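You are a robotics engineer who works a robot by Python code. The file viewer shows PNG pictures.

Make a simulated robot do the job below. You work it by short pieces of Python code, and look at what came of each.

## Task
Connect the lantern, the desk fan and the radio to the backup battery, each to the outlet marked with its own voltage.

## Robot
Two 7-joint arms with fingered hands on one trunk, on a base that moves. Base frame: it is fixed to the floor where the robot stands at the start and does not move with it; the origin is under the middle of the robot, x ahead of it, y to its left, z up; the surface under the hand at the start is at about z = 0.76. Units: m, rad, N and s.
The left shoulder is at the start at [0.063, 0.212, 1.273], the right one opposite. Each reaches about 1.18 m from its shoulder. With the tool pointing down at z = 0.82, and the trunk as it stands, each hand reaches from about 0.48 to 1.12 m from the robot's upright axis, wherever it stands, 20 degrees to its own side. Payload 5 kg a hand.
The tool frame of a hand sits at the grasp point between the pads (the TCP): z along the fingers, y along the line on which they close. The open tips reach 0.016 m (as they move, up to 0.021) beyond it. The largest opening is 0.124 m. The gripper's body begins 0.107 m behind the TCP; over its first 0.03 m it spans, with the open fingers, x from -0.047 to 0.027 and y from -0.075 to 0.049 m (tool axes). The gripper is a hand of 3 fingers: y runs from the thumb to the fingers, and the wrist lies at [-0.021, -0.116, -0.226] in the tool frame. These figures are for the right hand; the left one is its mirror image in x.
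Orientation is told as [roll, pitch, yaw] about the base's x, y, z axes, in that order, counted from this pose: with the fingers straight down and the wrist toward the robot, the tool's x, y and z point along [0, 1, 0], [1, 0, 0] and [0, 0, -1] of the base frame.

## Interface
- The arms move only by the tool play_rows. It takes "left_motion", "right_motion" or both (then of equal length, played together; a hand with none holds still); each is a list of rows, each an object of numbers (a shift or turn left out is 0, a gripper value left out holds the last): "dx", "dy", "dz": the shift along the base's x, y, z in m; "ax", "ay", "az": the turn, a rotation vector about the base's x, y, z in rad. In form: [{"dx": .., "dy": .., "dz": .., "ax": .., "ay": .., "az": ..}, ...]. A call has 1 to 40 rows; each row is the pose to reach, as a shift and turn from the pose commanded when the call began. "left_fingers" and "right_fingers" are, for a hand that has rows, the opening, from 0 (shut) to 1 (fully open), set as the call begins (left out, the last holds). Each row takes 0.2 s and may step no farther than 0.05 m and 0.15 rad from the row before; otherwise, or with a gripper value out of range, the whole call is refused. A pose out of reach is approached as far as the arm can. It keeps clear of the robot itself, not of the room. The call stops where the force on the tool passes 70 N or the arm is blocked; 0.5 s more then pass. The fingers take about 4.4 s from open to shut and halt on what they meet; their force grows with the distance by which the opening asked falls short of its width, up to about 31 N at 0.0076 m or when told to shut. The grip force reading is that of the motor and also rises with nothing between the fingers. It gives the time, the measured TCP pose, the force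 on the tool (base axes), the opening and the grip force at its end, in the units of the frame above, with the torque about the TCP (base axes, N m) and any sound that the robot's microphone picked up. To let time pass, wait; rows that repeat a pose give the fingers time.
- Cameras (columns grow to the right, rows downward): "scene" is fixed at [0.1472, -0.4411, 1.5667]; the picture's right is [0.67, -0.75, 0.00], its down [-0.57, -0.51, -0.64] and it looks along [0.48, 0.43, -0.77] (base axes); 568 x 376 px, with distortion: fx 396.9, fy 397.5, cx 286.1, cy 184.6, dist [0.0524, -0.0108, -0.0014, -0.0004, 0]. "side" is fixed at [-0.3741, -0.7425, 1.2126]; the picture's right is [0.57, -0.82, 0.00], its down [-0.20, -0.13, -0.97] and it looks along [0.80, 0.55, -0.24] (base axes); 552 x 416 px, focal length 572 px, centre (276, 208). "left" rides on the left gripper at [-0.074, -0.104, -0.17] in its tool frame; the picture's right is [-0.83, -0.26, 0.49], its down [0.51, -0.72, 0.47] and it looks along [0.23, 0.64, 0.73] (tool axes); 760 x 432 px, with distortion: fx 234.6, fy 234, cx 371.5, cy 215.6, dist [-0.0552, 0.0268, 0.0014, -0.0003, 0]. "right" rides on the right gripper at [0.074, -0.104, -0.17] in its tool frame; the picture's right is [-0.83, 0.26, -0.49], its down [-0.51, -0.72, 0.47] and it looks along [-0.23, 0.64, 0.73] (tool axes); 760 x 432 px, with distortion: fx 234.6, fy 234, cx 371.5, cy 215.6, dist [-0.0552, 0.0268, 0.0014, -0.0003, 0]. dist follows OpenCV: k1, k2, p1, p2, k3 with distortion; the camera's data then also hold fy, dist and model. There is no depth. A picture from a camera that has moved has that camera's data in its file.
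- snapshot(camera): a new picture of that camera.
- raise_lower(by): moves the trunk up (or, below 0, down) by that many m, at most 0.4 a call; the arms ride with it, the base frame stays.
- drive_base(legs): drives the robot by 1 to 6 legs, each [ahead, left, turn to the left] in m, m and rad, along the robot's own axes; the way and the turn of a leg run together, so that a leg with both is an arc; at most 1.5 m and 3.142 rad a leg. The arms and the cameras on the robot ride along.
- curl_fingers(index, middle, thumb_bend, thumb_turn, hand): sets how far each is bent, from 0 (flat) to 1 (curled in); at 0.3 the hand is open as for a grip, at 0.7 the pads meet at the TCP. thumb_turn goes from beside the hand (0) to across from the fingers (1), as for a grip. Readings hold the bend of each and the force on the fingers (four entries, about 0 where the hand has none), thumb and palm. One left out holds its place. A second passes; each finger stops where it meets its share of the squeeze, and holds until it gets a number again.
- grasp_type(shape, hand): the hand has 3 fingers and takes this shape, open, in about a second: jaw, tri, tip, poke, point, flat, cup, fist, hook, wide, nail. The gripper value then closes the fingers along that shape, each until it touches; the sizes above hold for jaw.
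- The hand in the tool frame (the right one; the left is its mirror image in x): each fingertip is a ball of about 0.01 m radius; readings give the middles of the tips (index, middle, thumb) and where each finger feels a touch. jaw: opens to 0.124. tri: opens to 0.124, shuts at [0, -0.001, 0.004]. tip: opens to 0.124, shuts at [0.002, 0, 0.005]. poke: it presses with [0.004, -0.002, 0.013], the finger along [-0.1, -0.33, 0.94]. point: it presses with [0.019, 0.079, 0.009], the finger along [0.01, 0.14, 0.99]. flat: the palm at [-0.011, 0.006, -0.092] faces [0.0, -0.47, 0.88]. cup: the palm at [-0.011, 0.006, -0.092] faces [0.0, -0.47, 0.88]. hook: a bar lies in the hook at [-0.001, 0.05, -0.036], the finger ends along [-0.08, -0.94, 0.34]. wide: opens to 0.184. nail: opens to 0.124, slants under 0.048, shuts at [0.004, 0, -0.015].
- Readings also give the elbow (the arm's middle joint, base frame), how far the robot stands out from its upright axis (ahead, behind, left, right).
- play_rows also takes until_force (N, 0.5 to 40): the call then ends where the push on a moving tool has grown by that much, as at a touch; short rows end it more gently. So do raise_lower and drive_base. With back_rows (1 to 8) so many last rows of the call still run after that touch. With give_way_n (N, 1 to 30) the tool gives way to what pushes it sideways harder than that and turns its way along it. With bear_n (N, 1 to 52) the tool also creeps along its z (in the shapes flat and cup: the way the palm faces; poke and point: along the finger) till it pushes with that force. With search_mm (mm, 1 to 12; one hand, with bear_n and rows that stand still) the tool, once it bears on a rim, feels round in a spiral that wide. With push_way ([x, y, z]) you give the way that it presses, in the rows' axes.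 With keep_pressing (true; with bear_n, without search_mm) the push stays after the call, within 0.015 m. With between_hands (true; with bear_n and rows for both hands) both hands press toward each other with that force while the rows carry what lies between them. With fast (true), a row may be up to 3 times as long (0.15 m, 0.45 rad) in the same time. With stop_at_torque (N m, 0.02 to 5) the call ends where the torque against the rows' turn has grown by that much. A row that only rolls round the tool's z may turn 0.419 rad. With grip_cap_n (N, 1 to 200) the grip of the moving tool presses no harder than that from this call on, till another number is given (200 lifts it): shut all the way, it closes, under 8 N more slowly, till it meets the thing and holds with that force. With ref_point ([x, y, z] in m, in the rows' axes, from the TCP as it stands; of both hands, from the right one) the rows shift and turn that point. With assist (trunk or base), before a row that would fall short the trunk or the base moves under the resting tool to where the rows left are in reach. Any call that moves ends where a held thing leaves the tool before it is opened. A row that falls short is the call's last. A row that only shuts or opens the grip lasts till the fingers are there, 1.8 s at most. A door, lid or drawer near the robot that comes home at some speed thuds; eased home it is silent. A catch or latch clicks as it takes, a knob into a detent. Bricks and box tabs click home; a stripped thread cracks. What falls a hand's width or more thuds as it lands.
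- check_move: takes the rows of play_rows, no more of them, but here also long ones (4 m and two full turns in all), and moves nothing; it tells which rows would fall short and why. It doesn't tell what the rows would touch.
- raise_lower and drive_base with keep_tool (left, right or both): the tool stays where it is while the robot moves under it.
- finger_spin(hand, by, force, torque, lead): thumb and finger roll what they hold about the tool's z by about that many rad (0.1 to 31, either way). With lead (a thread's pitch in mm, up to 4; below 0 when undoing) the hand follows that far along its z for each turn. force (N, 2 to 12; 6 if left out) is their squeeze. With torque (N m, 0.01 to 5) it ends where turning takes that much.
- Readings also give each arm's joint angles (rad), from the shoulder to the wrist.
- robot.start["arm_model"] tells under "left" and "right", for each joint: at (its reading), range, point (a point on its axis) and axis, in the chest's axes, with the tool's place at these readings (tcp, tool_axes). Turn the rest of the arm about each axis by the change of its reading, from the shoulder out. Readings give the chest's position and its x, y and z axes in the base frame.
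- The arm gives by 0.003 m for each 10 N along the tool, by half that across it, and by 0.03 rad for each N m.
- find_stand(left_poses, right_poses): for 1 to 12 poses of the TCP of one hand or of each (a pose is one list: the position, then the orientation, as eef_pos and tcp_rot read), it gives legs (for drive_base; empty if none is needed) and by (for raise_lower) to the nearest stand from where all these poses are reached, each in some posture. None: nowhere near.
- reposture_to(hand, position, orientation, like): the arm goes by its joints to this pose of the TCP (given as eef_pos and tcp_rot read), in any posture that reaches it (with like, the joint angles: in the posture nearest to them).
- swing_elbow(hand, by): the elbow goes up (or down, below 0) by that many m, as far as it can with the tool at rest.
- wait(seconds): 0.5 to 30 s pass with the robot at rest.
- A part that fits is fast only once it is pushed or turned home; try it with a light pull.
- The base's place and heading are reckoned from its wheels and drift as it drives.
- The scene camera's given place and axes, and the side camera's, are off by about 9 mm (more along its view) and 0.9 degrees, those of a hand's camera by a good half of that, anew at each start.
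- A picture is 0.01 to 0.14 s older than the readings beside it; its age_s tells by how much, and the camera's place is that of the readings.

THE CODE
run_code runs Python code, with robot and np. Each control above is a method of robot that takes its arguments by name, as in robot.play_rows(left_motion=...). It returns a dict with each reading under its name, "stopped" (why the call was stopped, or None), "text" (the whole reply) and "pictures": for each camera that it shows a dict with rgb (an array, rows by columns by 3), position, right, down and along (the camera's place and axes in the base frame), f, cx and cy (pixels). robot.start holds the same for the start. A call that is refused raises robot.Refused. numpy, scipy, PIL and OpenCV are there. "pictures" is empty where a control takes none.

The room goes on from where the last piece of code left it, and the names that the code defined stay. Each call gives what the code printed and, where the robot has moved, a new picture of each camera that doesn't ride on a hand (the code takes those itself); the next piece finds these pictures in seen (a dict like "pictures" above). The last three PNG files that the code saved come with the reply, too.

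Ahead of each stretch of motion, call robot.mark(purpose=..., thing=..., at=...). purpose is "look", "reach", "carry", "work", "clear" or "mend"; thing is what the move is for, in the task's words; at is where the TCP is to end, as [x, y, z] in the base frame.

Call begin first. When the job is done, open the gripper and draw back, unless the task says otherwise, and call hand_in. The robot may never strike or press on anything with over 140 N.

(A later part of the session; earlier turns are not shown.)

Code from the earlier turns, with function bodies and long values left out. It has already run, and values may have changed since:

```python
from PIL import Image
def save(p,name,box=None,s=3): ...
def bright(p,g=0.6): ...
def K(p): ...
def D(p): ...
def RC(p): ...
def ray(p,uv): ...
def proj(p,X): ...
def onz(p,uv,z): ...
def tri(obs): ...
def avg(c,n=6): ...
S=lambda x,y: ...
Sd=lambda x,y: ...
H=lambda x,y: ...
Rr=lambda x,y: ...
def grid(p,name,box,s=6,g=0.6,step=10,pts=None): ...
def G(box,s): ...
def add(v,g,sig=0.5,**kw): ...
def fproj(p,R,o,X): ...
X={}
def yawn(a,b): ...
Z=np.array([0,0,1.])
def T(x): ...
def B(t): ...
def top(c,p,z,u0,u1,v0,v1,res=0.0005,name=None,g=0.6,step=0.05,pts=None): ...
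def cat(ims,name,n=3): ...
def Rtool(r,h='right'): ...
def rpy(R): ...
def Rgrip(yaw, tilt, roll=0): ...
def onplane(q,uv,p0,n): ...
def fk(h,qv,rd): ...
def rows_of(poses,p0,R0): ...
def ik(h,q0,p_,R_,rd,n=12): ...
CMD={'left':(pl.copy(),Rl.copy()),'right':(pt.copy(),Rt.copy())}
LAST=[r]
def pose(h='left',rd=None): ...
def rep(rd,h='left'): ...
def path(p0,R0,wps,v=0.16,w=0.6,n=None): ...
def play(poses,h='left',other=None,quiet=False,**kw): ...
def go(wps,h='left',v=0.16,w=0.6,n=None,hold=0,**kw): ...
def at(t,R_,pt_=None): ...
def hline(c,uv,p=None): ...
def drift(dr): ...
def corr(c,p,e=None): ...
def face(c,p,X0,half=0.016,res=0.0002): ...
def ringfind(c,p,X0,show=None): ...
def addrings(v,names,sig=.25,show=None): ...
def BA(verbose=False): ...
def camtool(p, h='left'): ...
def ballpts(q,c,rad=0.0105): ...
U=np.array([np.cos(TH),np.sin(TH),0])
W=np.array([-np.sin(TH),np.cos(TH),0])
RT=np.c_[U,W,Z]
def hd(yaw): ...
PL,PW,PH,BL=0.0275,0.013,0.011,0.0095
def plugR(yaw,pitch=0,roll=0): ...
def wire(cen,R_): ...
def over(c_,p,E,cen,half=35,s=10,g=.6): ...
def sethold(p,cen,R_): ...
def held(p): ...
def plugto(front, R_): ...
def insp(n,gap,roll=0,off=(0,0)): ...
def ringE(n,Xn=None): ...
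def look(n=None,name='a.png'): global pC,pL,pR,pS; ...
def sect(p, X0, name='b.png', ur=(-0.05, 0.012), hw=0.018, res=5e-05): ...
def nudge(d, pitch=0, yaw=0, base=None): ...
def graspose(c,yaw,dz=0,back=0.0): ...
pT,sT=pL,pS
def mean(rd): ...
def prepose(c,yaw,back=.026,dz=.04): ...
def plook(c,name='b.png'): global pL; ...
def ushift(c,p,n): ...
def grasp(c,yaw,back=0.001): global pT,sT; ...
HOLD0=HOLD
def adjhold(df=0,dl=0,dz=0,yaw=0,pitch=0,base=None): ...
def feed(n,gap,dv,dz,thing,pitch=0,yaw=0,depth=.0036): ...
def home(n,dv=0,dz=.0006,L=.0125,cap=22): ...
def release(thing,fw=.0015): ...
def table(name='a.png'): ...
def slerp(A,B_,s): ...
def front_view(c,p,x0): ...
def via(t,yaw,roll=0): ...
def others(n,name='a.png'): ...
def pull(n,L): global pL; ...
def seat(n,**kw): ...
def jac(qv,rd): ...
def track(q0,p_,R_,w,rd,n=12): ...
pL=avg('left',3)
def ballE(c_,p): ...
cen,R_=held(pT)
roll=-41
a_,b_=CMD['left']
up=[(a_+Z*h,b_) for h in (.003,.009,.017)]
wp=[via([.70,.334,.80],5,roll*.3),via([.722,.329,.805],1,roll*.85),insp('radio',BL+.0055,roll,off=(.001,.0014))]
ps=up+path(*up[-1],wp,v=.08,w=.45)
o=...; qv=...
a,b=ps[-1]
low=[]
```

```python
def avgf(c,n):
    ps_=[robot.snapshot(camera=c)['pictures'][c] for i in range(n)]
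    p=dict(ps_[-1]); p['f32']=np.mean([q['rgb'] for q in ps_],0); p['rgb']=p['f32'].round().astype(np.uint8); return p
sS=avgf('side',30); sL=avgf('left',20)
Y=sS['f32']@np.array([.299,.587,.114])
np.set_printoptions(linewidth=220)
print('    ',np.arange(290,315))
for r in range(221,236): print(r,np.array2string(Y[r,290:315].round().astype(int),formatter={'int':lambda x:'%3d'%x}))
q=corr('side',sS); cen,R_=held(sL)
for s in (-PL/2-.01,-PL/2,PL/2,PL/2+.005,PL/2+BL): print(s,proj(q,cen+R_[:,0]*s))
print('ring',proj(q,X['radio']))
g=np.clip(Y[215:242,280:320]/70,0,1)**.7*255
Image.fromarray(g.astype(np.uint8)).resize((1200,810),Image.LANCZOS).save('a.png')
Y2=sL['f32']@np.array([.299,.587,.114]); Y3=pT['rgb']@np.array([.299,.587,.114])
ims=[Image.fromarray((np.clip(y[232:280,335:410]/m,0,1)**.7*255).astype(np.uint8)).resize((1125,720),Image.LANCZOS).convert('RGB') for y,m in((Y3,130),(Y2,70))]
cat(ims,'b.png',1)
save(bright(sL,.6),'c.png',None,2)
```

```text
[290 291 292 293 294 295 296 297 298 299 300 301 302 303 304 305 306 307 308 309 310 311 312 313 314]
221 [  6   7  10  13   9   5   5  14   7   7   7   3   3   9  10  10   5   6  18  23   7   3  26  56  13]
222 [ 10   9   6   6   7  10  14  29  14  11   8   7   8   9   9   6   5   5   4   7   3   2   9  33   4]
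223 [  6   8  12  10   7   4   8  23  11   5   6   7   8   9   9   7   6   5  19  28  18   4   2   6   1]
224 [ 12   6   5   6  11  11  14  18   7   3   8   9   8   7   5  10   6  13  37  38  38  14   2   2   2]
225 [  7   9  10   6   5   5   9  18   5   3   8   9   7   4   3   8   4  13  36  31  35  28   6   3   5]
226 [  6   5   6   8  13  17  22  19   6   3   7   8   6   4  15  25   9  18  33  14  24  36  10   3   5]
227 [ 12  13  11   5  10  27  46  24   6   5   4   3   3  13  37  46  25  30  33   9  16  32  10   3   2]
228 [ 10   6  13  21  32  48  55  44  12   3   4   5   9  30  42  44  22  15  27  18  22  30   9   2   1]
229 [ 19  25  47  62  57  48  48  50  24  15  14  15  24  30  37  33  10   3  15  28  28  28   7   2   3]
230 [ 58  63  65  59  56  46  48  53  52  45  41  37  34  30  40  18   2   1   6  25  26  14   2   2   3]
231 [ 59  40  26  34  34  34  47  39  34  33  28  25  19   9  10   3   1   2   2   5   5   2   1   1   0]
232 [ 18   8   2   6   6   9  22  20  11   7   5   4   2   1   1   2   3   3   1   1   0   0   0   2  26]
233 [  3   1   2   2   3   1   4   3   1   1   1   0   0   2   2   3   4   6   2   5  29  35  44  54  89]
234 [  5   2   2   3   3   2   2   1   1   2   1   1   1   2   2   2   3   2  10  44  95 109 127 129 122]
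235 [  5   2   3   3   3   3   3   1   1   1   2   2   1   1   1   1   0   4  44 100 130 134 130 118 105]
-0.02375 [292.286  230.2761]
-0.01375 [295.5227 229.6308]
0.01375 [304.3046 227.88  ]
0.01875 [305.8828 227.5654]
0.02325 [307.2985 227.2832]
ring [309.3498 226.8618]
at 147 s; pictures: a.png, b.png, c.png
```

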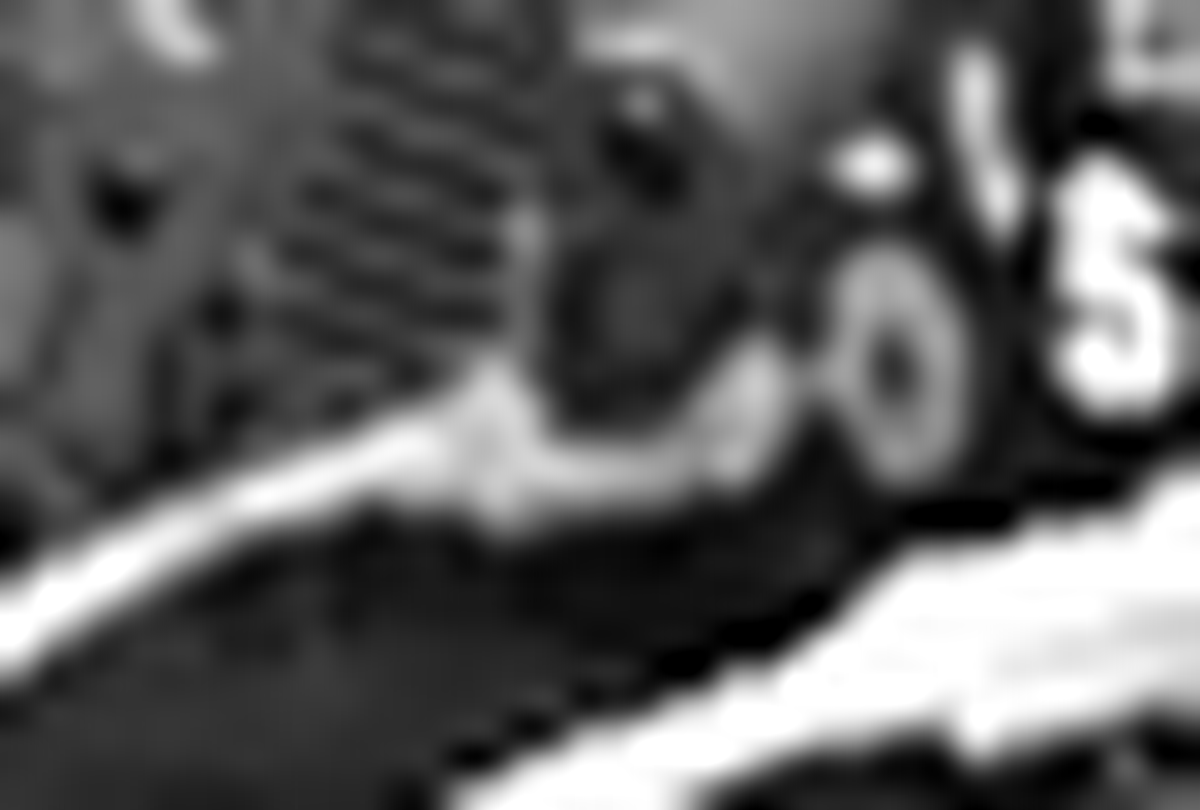

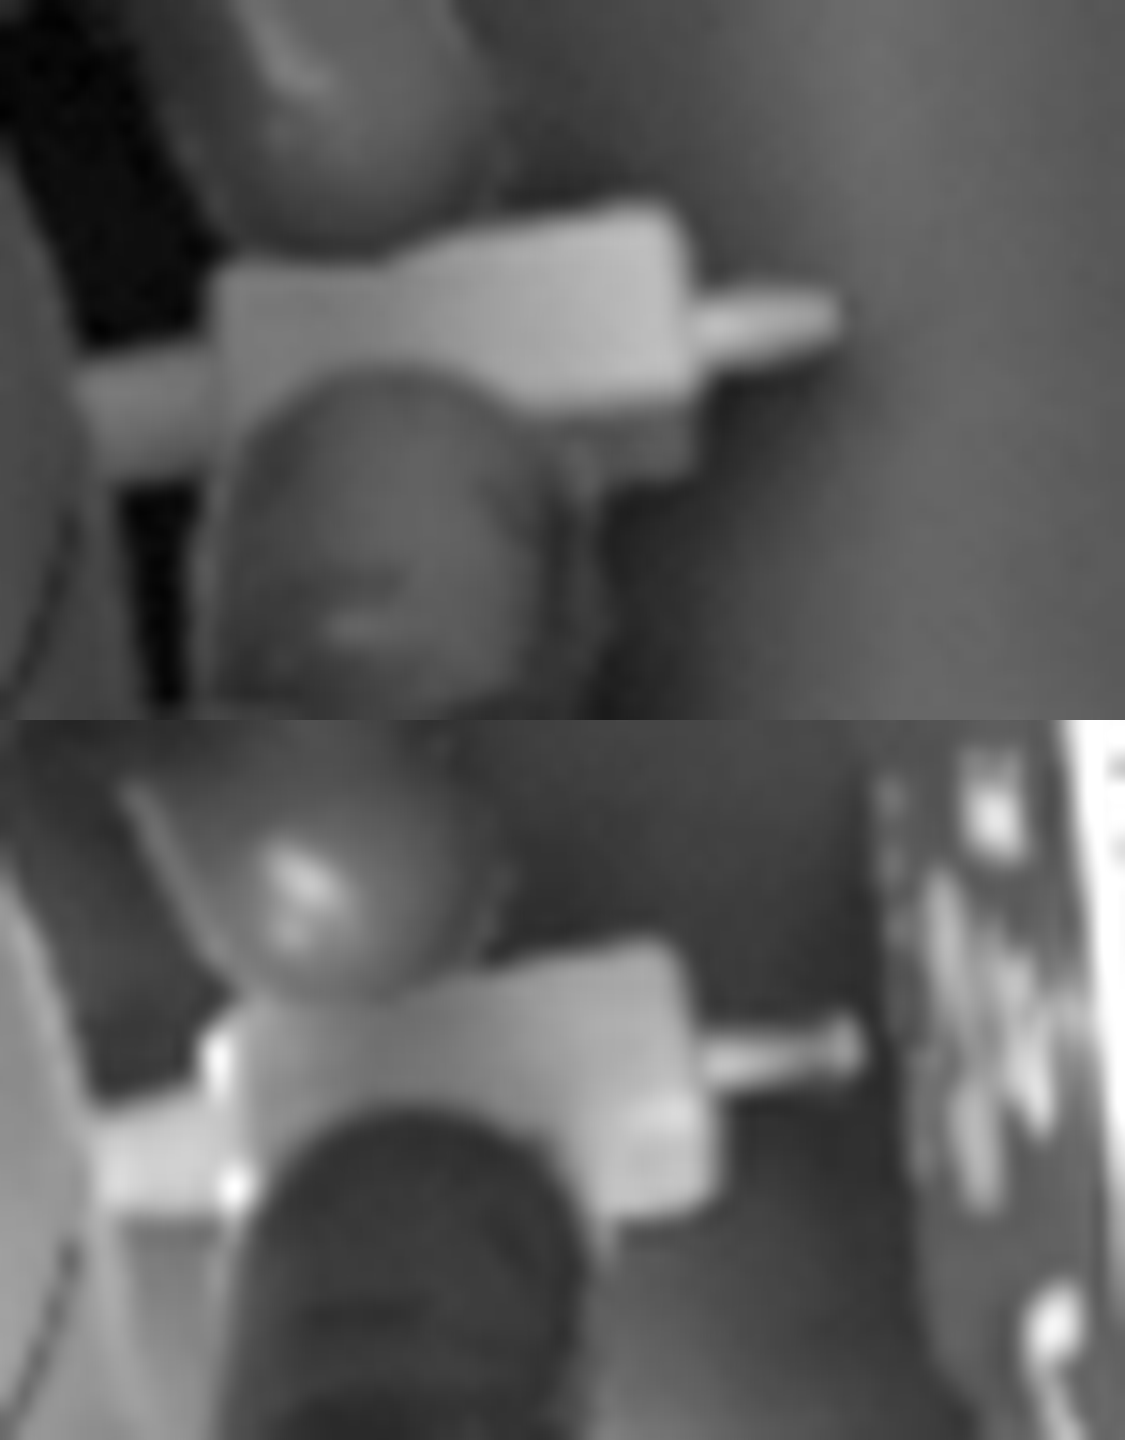

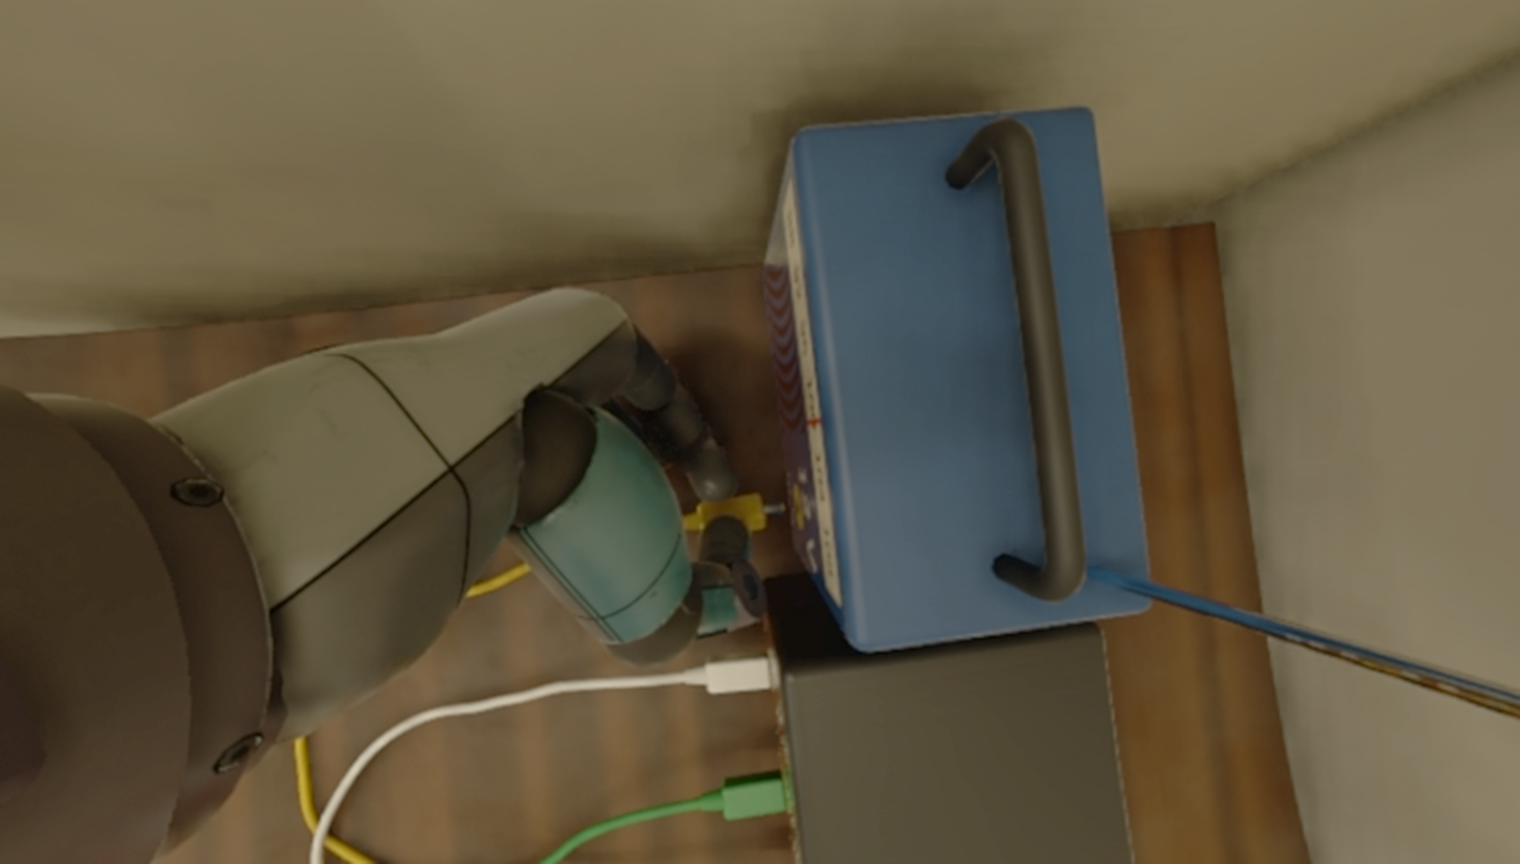

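```python
rd=feed('radio',.0057,-.0002,.0001,'yellow plug into the radio',yaw=-1)
```

```text
t 149.0 stop None | tcp [0.7556 0.3224 0.7933] cmd-meas [ 0.0009 -0.0004  0.0007] rot [-0.32  0.19 -0.12]
  pinch [0.7529 0.3303 0.8071] tips [-0.0059  0.0111 -0.0136] [-0.0025 -0.0164 -0.0171] open 0.0072 grip 15.0 [12.3, 0.0, 0.0, 0.1, 12.0, 0.0]
  F [-3.2  0.1 -0.4] M [-0.01 -0.02  0.06] elbow [0.211 0.332 1.064] q [1.414, 0.579, -1.045, 1.133, 1.03, -1.257, 2.03]
   left_mean force [-2.62, 1.97, 0.04]
   left_touch [[-0.0025, 0.0051, -0.0103], None, [-0.0025, -0.0083, -0.0131]]
   right_mean force [-0.45, 0.19, -0.01]
   left joints allow a turn about the tool's z of [1.222, -0.873]
mean [-3.1752  0.8146  0.04  ]
plug front [0.7715 0.3282 0.8021] tip [0.781  0.3281 0.8021] ypr [ -0.5  -0.3 -40.6] socket [0.7775 0.3269 0.8014]
up in picture = [ 0.      0.9851 -0.1719]
ring profile [(18, 0), (17, 1), (16, 2), (15, 2), (14, 3), (13, 3), (12, 4), (11, 4), (10, 6), (9, 9), (8, 13), (7, 15), (6, 16), (5, 17), (4, 17), (3, 17), (2, 17), (1, 15), (0, 14), (-1, 14), (-2, 17), (-3, 18), (-4, 19), (-5, 18), (-6, 18), (-7, 16), (-8, 14), (-9, 10), (-10, 5), (-11, 4), (-12, 3), (-13, 3), (-14, 4), (-15, 3), (-16, 4), (-17, 4)]
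at 149 s; pictures: scene, side, a.png, b.png
```

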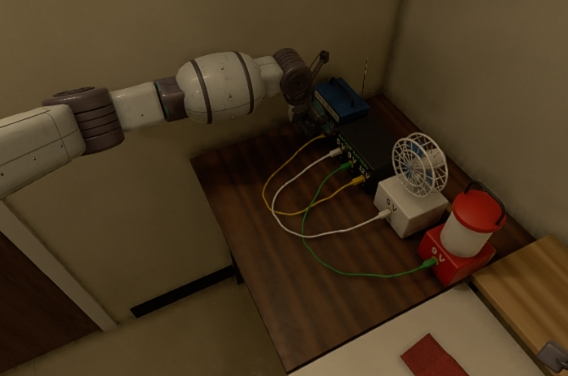

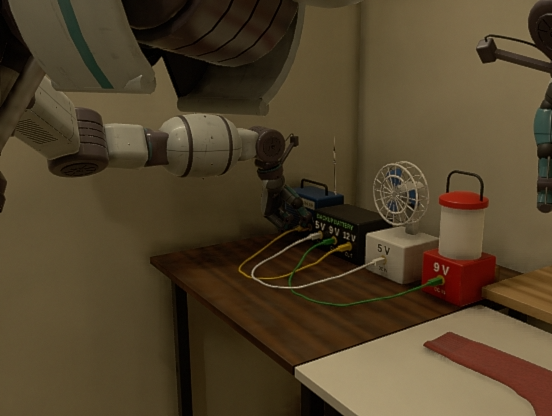

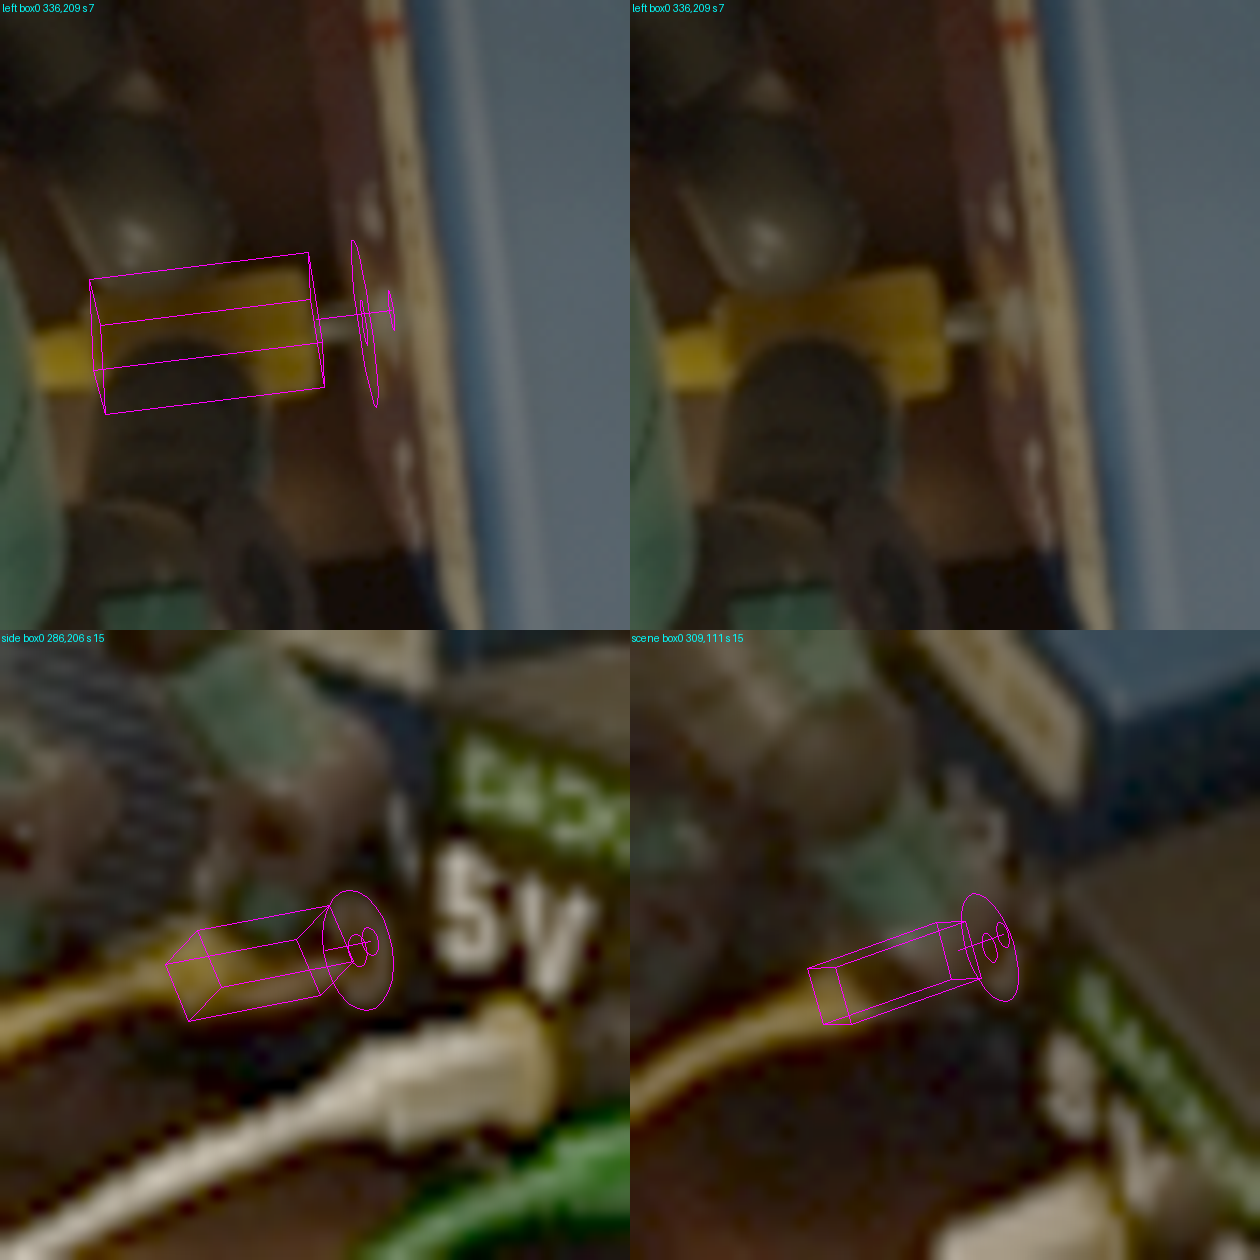

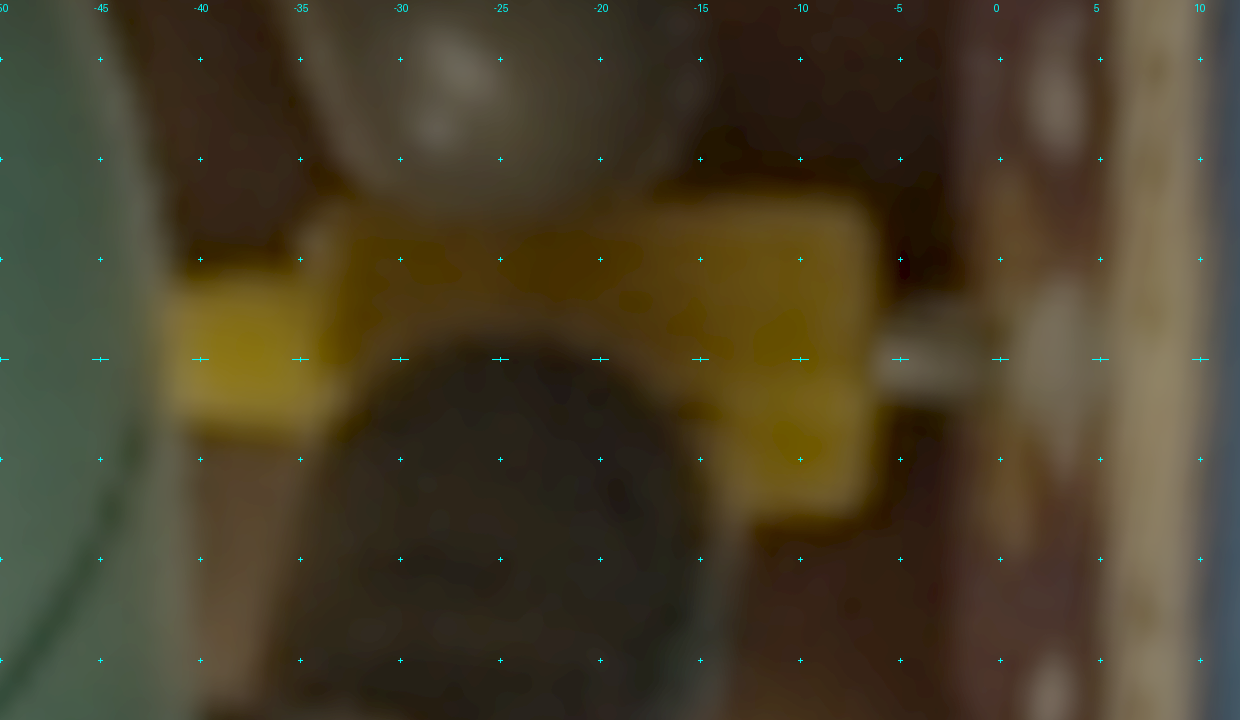

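```python
al=nudge([0,-.0002,.0002])
ss=np.arange(1,17)*.0015
rd=play([(al[0]+U*s,al[1]) for s in ss],grip_cap_n=21,until_force=11)
print(rd.get('heard'), T(np.array(rd['left_force'])))
p=avg('left',4); sect(p,X['radio'],'a.png',ur=(-.04,.022)); save(bright(p,.6),'c.png',None,2)
if 'snap' in str(rd.get('heard')):
    F=-T(np.array(rd['left_force']))[0]
    print('F',F)
```

```text
t 152.1 stop stopped in row 11 (left hand): the force on the tool changed by as much as was asked; the commanded pose now lies on the row's line, as far along as the tool got | tcp [0.7662 0.3211 0.794 ] cmd-meas [0.0144 0.0008 0.0002] rot [-0.29  0.33 -0.17]
  pinch [0.7626 0.3298 0.8073] tips [-0.0066  0.0124 -0.0138] [-0.001  -0.0155 -0.0177] open 0.0059 grip 21.5 [19.1, 0.1, 0.0, 0.1, 18.7, 0.0]
  F [-3.5  0.3  0.2] M [-0.05 -0.06 -0.01] elbow [0.223 0.322 1.063] q [1.424, 0.555, -1.042, 1.093, 1.025, -1.255, 2.014]
   left_touch [[-0.003, 0.005, -0.0094], None, [0.001, -0.0068, -0.0106]]
   left joints allow a turn about the tool's z of [1.222, -0.873]
   heard snap
   stopped in row 11 (left hand) the force on the tool changed by as much as was asked; the commanded pose now lies on the row's line, as far along as the tool got
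snap [-3.4766  0.2889  0.2   ]
up in picture = [ 0.      0.9867 -0.1628]
ring profile [(18, 5), (17, 6), (16, 7), (15, 8), (14, 8), (13, 8), (12, 9), (11, 9), (10, 9), (9, 10), (8, 14), (7, 18), (6, 25), (5, 32), (4, 36), (3, 39), (2, 40), (1, 41), (0, 42), (-1, 42), (-2, 41), (-3, 41), (-4, 43), (-5, 43), (-6, 45), (-7, 46), (-8, 45), (-9, 40), (-10, 32), (-11, 22), (-12, 14), (-13, 10), (-14, 9), (-15, 7), (-16, 9), (-17, 10)]
F 3.476573439718485
at 152 s; pictures: scene, side, a.png, c.png
```

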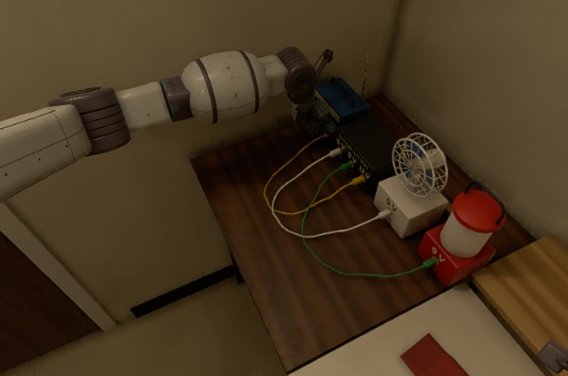

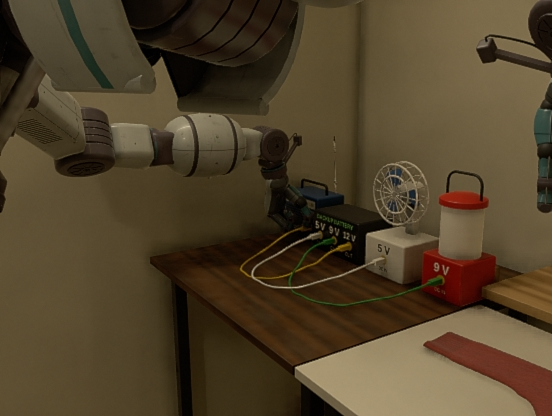

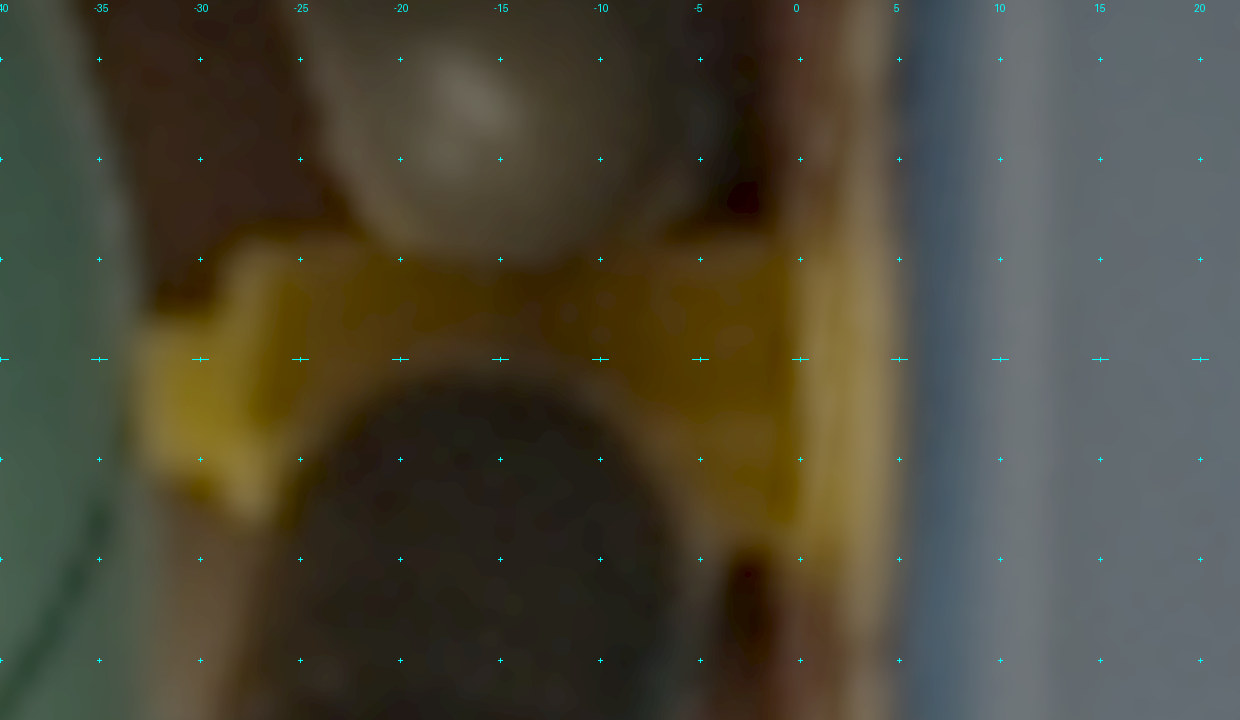

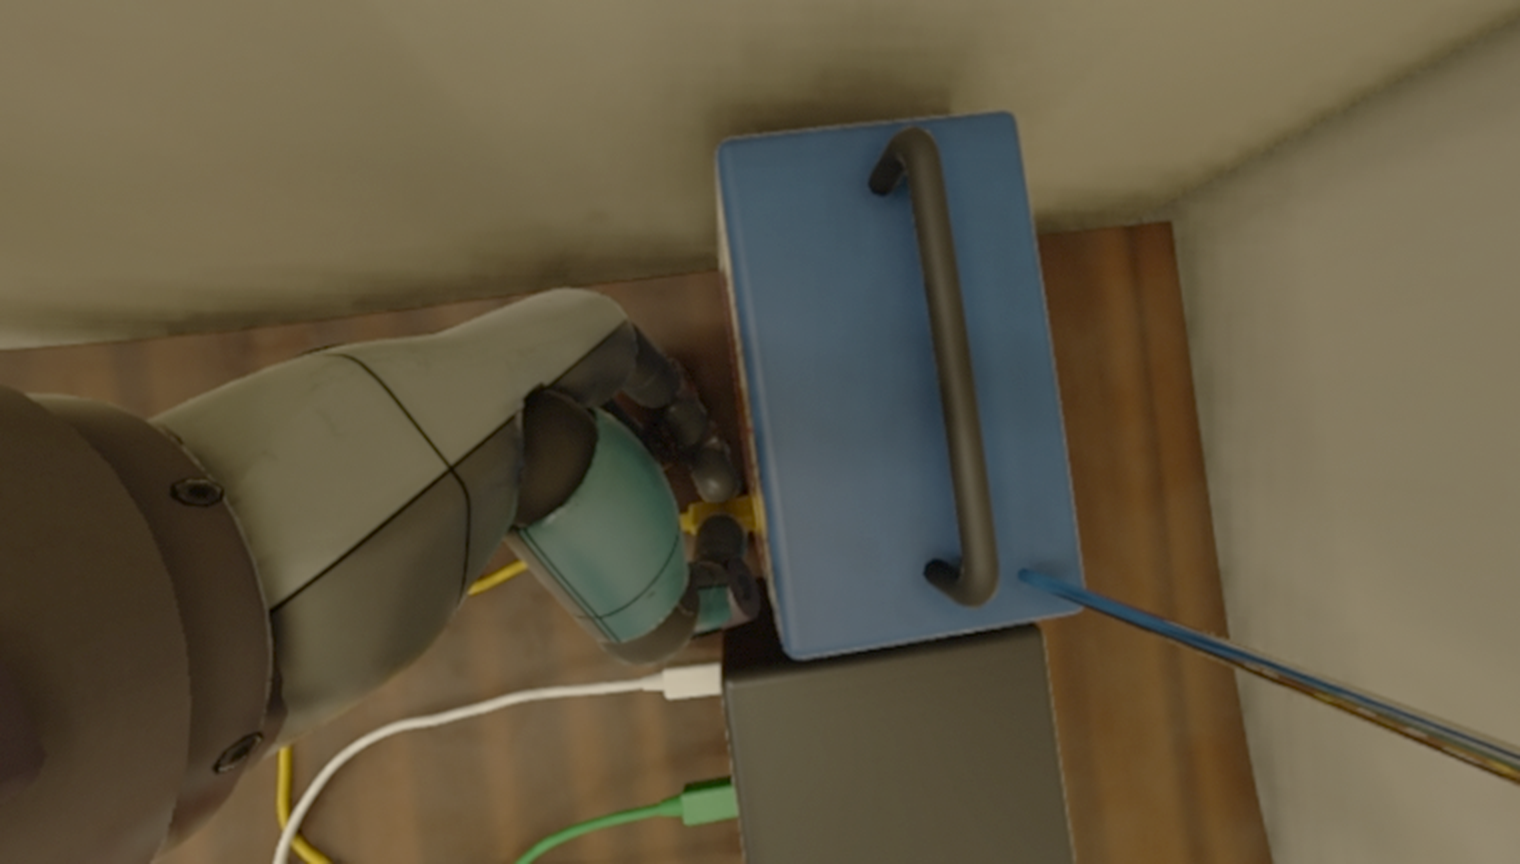

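```python
rd=pull('radio',.004)
```

```text
t 153.2 stop None | tcp [0.7638 0.3203 0.7933] cmd-meas [-0.0016  0.0008  0.0007] rot [-0.04 -0.1   0.07]
  pinch [0.7619 0.3287 0.8067] tips [-0.006   0.0116 -0.0137] [-0.0042 -0.0156 -0.0162] open 0.0061 grip 14.3 [14.3, 0.1, 0.1, 0.0, 15.5, 0.0]
  F [ 1.7 -0.4  1.7] M [-0.02 -0.03 -0.04] elbow [0.221 0.326 1.063] q [1.421, 0.56, -1.04, 1.101, 1.026, -1.257, 2.014]
   left_mean force [1.93, -0.85, 1.81]
   left_touch [[-0.0014, 0.0052, -0.0103], None, [-0.0018, -0.0079, -0.0098]]
   right_mean force [0.07, -0.03, -0.09]
   left joints allow a turn about the tool's z of [1.222, -0.873]
pull [ 2.1084 -0.0449  1.81  ]
up in picture = [ 0.      0.9869 -0.1615]
ring profile [(18, 3), (17, 3), (16, 4), (15, 5), (14, 4), (13, 6), (12, 5), (11, 5), (10, 5), (9, 6), (8, 9), (7, 13), (6, 21), (5, 30), (4, 35), (3, 34), (2, 33), (1, 32), (0, 34), (-1, 35), (-2, 36), (-3, 37), (-4, 38), (-5, 36), (-6, 35), (-7, 34), (-8, 32), (-9, 23), (-10, 14), (-11, 7), (-12, 3), (-13, 2), (-14, 1), (-15, 2), (-16, 4), (-17, 4)]
at 153 s; pictures: scene, side, b.png
```

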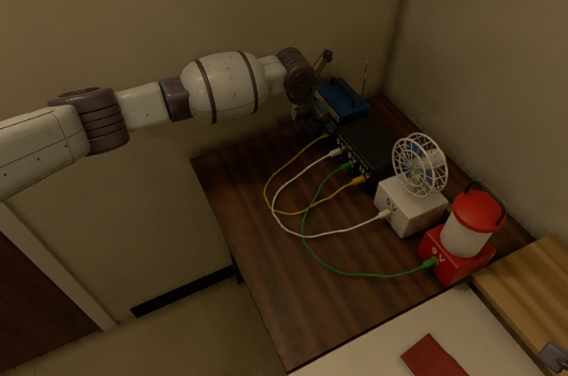

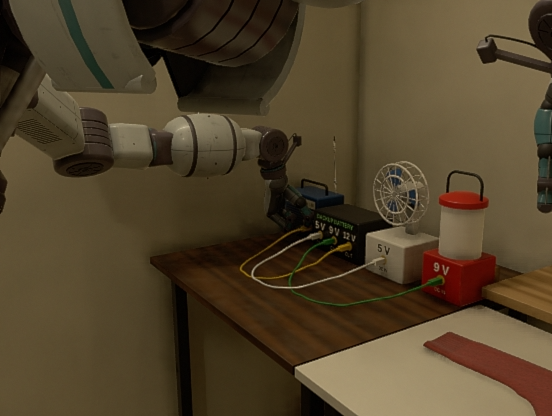

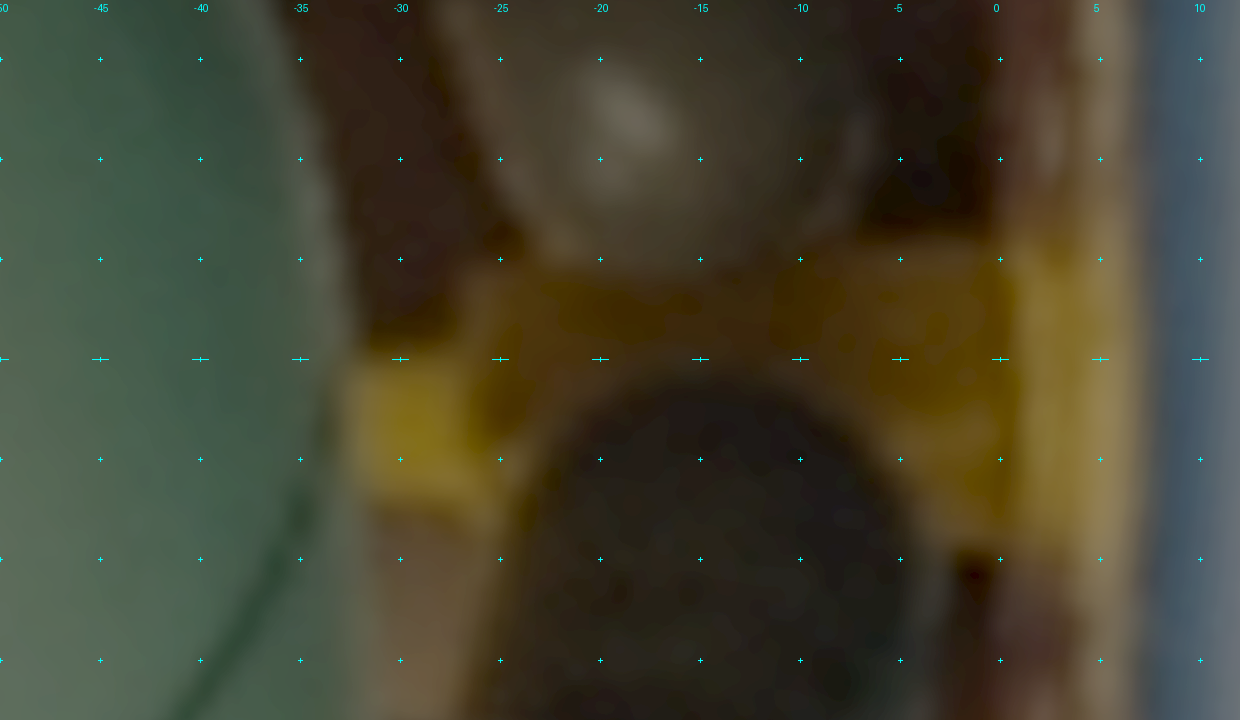

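```python
a_,b_=CMD['left']; n_=W*np.sin(np.radians(41))+Z*np.cos(np.radians(41))
rel=[(a_+U*.0012+Z*.0005,b_),(a_+U*.0012+Z*.0006,b_),(a_+U*.0008+Z*.0006+n_*.0015,b_),(a_+n_*.008-U*.003,b_),(a_+n_*.016-U*.008+Z*.001,b_),(a_+n_*.021-U*.016+Z*.008,b_)]
endp=graspose([.60,.19],-5,dz=.17)
mid=(B(np.array([.71,.31,.87])),slerp(b_,endp[1],.3))
ps=rel+path(*rel[-1],[mid,endp],v=.14,w=.5)
qv=np.array(LAST[0]['left_joint angles'])
for a,b in ps:
    qv=track(qv,a,b,[1]*7,LAST[0],n=3); o=fk('left',qv,LAST[0])
    print('tcp',T(a).round(3),'elbow',T(o[2][3]).round(3),'cam',T(a+b@np.array([-.074,-.104,-.17])).round(3),'knuckle',T(a+b@np.array([0,.065,-.08])).round(3),'q',qv.round(2))
print(robot.check_move(left_motion=rows_of(ps,*CMD['left']))['text'])
```

```text
tcp [0.763 0.321 0.794] elbow [0.22  0.325 1.063] cam [0.768 0.363 1.003] knuckle [0.717 0.412 0.81 ] q [ 1.42  0.56 -1.04  1.11  1.03 -1.26  2.02]
tcp [0.763 0.321 0.795] elbow [0.22  0.325 1.063] cam [0.768 0.363 1.003] knuckle [0.717 0.412 0.81 ] q [ 1.42  0.56 -1.04  1.11  1.03 -1.26  2.02]
tcp [0.763 0.322 0.796] elbow [0.219 0.325 1.063] cam [0.767 0.364 1.004] knuckle [0.717 0.413 0.811] q [ 1.42  0.56 -1.04  1.11  1.03 -1.26  2.02]
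tcp [0.759 0.326 0.8  ] elbow [0.215 0.329 1.065] cam [0.764 0.368 1.008] knuckle [0.713 0.417 0.816] q [ 1.42  0.58 -1.03  1.12  1.03 -1.26  2.01]
tcp [0.754 0.332 0.807] elbow [0.21  0.334 1.068] cam [0.759 0.374 1.015] knuckle [0.708 0.423 0.823] q [ 1.42  0.59 -1.03  1.14  1.04 -1.27  2.01]
tcp [0.746 0.335 0.818] elbow [0.201 0.341 1.071] cam [0.751 0.377 1.026] knuckle [0.7   0.426 0.833] q [ 1.42  0.62 -1.03  1.17  1.04 -1.29  2.02]
tcp [0.74  0.332 0.828] elbow [0.195 0.347 1.074] cam [0.745 0.366 1.038] knuckle [0.695 0.422 0.847] q [ 1.43  0.64 -1.04  1.23  1.01 -1.31  2.06]
tcp [0.732 0.326 0.842] elbow [0.186 0.354 1.079] cam [0.736 0.35  1.053] knuckle [0.687 0.416 0.865] q [ 1.43  0.66 -1.05  1.31  0.97 -1.34  2.11]
tcp [0.722 0.319 0.858] elbow [0.178 0.362 1.085] cam [0.725 0.329 1.07 ] knuckle [0.677 0.407 0.886] q [ 1.44  0.69 -1.07  1.4   0.92 -1.37  2.16]
tcp [0.709 0.309 0.871] elbow [0.169 0.368 1.09 ] cam [0.712 0.305 1.083] knuckle [0.665 0.396 0.906] q [ 1.44  0.71 -1.09  1.49  0.86 -1.42  2.21]
tcp [0.695 0.297 0.883] elbow [0.162 0.374 1.094] cam [0.697 0.277 1.094] knuckle [0.651 0.381 0.923] q [ 1.45  0.74 -1.12  1.58  0.79 -1.47  2.26]
tcp [0.679 0.283 0.894] elbow [0.157 0.378 1.097] cam [0.681 0.247 1.104] knuckle [0.636 0.364 0.941] q [ 1.45  0.75 -1.14  1.67  0.73 -1.53  2.31]
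tcp [0.664 0.267 0.905] elbow [0.154 0.38  1.1  ] cam [0.664 0.216 1.111] knuckle [0.621 0.345 0.957] q [ 1.46  0.76 -1.17  1.76  0.67 -1.59  2.36]
tcp [0.648 0.25  0.913] elbow [0.154 0.38  1.101] cam [0.648 0.184 1.115] knuckle [0.606 0.324 0.971] q [ 1.47  0.76 -1.2   1.84  0.61 -1.66  2.4 ]
tcp [0.633 0.233 0.919] elbow [0.156 0.379 1.101] cam [0.632 0.154 1.117] knuckle [0.591 0.303 0.982] q [ 1.47  0.76 -1.23  1.91  0.55 -1.73  2.43]
tcp [0.62  0.216 0.923] elbow [0.16  0.377 1.1  ] cam [0.618 0.126 1.116] knuckle [0.578 0.283 0.99 ] q [ 1.47  0.75 -1.26  1.96  0.5  -1.79  2.46]
tcp [0.608 0.202 0.925] elbow [0.164 0.374 1.098] cam [0.606 0.103 1.113] knuckle [0.567 0.266 0.994] q [ 1.48  0.74 -1.29  2.    0.46 -1.85  2.48]
tcp [0.6   0.192 0.925] elbow [0.168 0.372 1.096] cam [0.597 0.087 1.111] knuckle [0.559 0.253 0.997] q [ 1.48  0.73 -1.31  2.03  0.43 -1.89  2.49]
every row is in reach
left fingertips at the last pose, as now bent (base frame): [[0.631, -0.042, 0.94], [0.586, -0.043, 0.984], [0.62, -0.068, 0.941]]
at 153 s; pictures: scene, side
```

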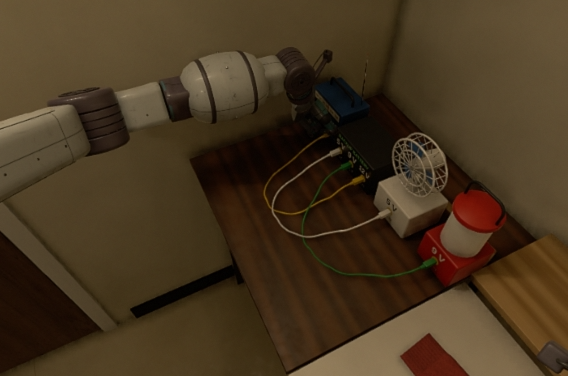

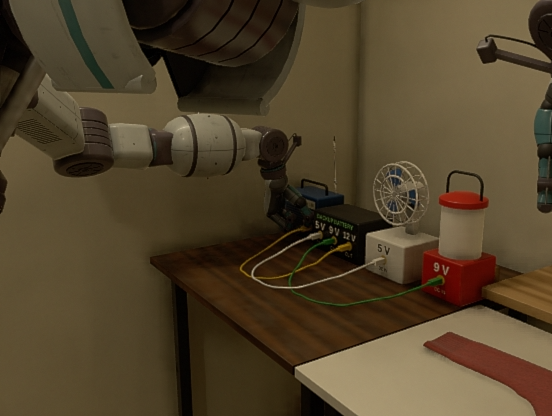

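```python
endp=graspose([.60,.08],-14,dz=.165)
mid=(B(np.array([.72,.30,.862])),slerp(b_,endp[1],.15))
mid2=(B(np.array([.685,.21,.90])),slerp(b_,endp[1],.5))
ps=rel+path(*rel[-1],[mid,mid2,endp],v=.15,w=.5)
qv=np.array(LAST[0]['left_joint angles']); ev=[]
for a,b in ps:
    qv=track(qv,a,b,[1]*7,LAST[0],n=3); o=fk('left',qv,LAST[0]); ev.append(T(o[2][3])[1])
    print('tcp',T(a).round(3),'elbow',T(o[2][3]).round(3),'cam',T(a+b@np.array([-.074,-.104,-.17])).round(3),'thumbj',T(a+b@np.array([-.012,-.05,-.03])).round(3),'q',qv.round(2))
ck=robot.check_move(left_motion=rows_of(ps,*CMD['left']))['text']; print(ck)
if max(ev)<.368 and 'every row' in ck:
    robot.mark(purpose='clear',thing='yellow cable plug',at=endp[0].tolist())
    rd=play(rel,left_fingers=0.16)
    if not rd['stopped'] and np.linalg.norm(rd['left_force'])<2 and max(rd['left_finger forces'])<1:
        rd=play(ps[len(rel):],left_fingers=0.6)
        save(bright(avg('left'),.7),'a.png',None,2)
```

```text
tcp [0.763 0.321 0.794] elbow [0.22  0.325 1.063] cam [0.768 0.363 1.003] thumbj [0.768 0.304 0.851] q [ 1.42  0.56 -1.04  1.11  1.03 -1.26  2.02]
tcp [0.763 0.321 0.795] elbow [0.22  0.325 1.063] cam [0.768 0.363 1.003] thumbj [0.768 0.304 0.852] q [ 1.42  0.56 -1.04  1.11  1.03 -1.26  2.02]
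tcp [0.763 0.322 0.796] elbow [0.219 0.325 1.063] cam [0.767 0.364 1.004] thumbj [0.768 0.305 0.853] q [ 1.42  0.56 -1.04  1.11  1.03 -1.26  2.02]
tcp [0.759 0.326 0.8  ] elbow [0.215 0.329 1.065] cam [0.764 0.368 1.008] thumbj [0.764 0.31  0.857] q [ 1.42  0.58 -1.03  1.12  1.03 -1.26  2.01]
tcp [0.754 0.332 0.807] elbow [0.21  0.334 1.068] cam [0.759 0.374 1.015] thumbj [0.759 0.315 0.864] q [ 1.42  0.59 -1.03  1.14  1.04 -1.27  2.01]
tcp [0.746 0.335 0.818] elbow [0.201 0.341 1.071] cam [0.751 0.377 1.026] thumbj [0.751 0.318 0.875] q [ 1.42  0.62 -1.03  1.17  1.04 -1.29  2.02]
tcp [0.74  0.329 0.829] elbow [0.195 0.347 1.074] cam [0.745 0.367 1.038] thumbj [0.745 0.311 0.885] q [ 1.42  0.64 -1.03  1.23  1.03 -1.31  2.05]
tcp [0.733 0.319 0.842] elbow [0.187 0.353 1.077] cam [0.737 0.351 1.052] thumbj [0.737 0.3   0.898] q [ 1.43  0.66 -1.04  1.3   1.   -1.33  2.09]
tcp [0.724 0.307 0.856] elbow [0.179 0.359 1.081] cam [0.727 0.33  1.068] thumbj [0.728 0.285 0.912] q [ 1.43  0.68 -1.05  1.38  0.97 -1.36  2.14]
tcp [0.715 0.29  0.869] elbow [0.173 0.364 1.084] cam [0.717 0.303 1.081] thumbj [0.718 0.265 0.923] q [ 1.43  0.7  -1.07  1.47  0.93 -1.39  2.19]
tcp [0.706 0.267 0.881] elbow [0.171 0.366 1.087] cam [0.707 0.267 1.093] thumbj [0.708 0.239 0.933] q [ 1.44  0.71 -1.09  1.56  0.87 -1.44  2.24]
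tcp [0.697 0.241 0.891] elbow [0.173 0.366 1.088] cam [0.697 0.226 1.103] thumbj [0.698 0.209 0.941] q [ 1.45  0.71 -1.12  1.65  0.8  -1.49  2.29]
tcp [0.687 0.214 0.899] elbow [0.177 0.364 1.089] cam [0.684 0.184 1.109] thumbj [0.687 0.179 0.947] q [ 1.45  0.7  -1.16  1.73  0.73 -1.55  2.34]
tcp [0.674 0.19  0.905] elbow [0.181 0.362 1.089] cam [0.669 0.145 1.112] thumbj [0.673 0.152 0.95 ] q [ 1.46  0.69 -1.19  1.81  0.67 -1.61  2.38]
tcp [0.661 0.166 0.91 ] elbow [0.186 0.359 1.088] cam [0.652 0.108 1.114] thumbj [0.658 0.125 0.953] q [ 1.47  0.68 -1.23  1.88  0.61 -1.67  2.41]
tcp [0.647 0.144 0.914] elbow [0.192 0.355 1.087] cam [0.636 0.074 1.115] thumbj [0.643 0.1   0.955] q [ 1.47  0.66 -1.26  1.94  0.55 -1.73  2.44]
tcp [0.633 0.124 0.917] elbow [0.198 0.35  1.085] cam [0.619 0.042 1.113] thumbj [0.628 0.078 0.955] q [ 1.48  0.65 -1.3   2.    0.5  -1.8   2.46]
tcp [0.62  0.106 0.919] elbow [0.205 0.345 1.083] cam [0.604 0.016 1.111] thumbj [0.614 0.059 0.955] q [ 1.48  0.63 -1.33  2.04  0.46 -1.85  2.48]
tcp [0.609 0.092 0.92 ] elbow [0.211 0.34  1.081] cam [ 0.591 -0.006  1.108] thumbj [0.602 0.043 0.954] q [ 1.48  0.62 -1.36  2.07  0.42 -1.9   2.49]
tcp [0.6   0.081 0.92 ] elbow [0.215 0.337 1.079] cam [ 0.581 -0.021  1.106] thumbj [0.593 0.032 0.953] q [ 1.48  0.6  -1.38  2.1   0.4  -1.93  2.5 ]
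every row is in reach
left fingertips at the last pose, as now bent (base frame): [[0.591, -0.144, 0.935], [0.546, -0.138, 0.979], [0.576, -0.168, 0.936]]
t 154.8 stop None | tcp [0.7471 0.3351 0.8178] cmd-meas [-0.0009 -0.0003  0.    ] rot [-0.14 -0.16 -0.06]
  pinch [0.7441 0.3448 0.8301] tips [-0.0055  0.0203 -0.0147] [-0.0032 -0.0207 -0.016 ] open 0.0204 grip 0.0 [0.0, 0.0, 0.0, 0.0, 0.0, 0.0]
  F [ 0.1  0.5 -0.1] M [ 0.03 -0.01  0.03] elbow [0.201 0.341 1.07 ] q [1.421, 0.613, -1.021, 1.171, 1.038, -1.293, 2.023]
   left joints allow a turn about the tool's z of [1.222, -1.047]
t 158.2 stop None | tcp [0.6009 0.0812 0.9197] cmd-meas [-0.0007  0.0003  0.0008] rot [ 0.17 -0.08 -0.08]
  pinch [0.6031 0.0805 0.9156] tips [0.0001 0.0471 0.0056] [-0.0004 -0.048   0.0038] open 0.0776 grip 0.1 [0.0, 0.1, 0.1, 0.1, 0.0, 0.0]
  F [-0.1  0.2  0.6] M [-0.   -0.02 -0.01] elbow [0.219 0.338 1.08 ] q [1.485, 0.599, -1.388, 2.093, 0.4, -1.932, 2.499]
   left joints allow a turn about the tool's z of [6.283, -0.524]
at 158 s; pictures: scene, side, a.png
```

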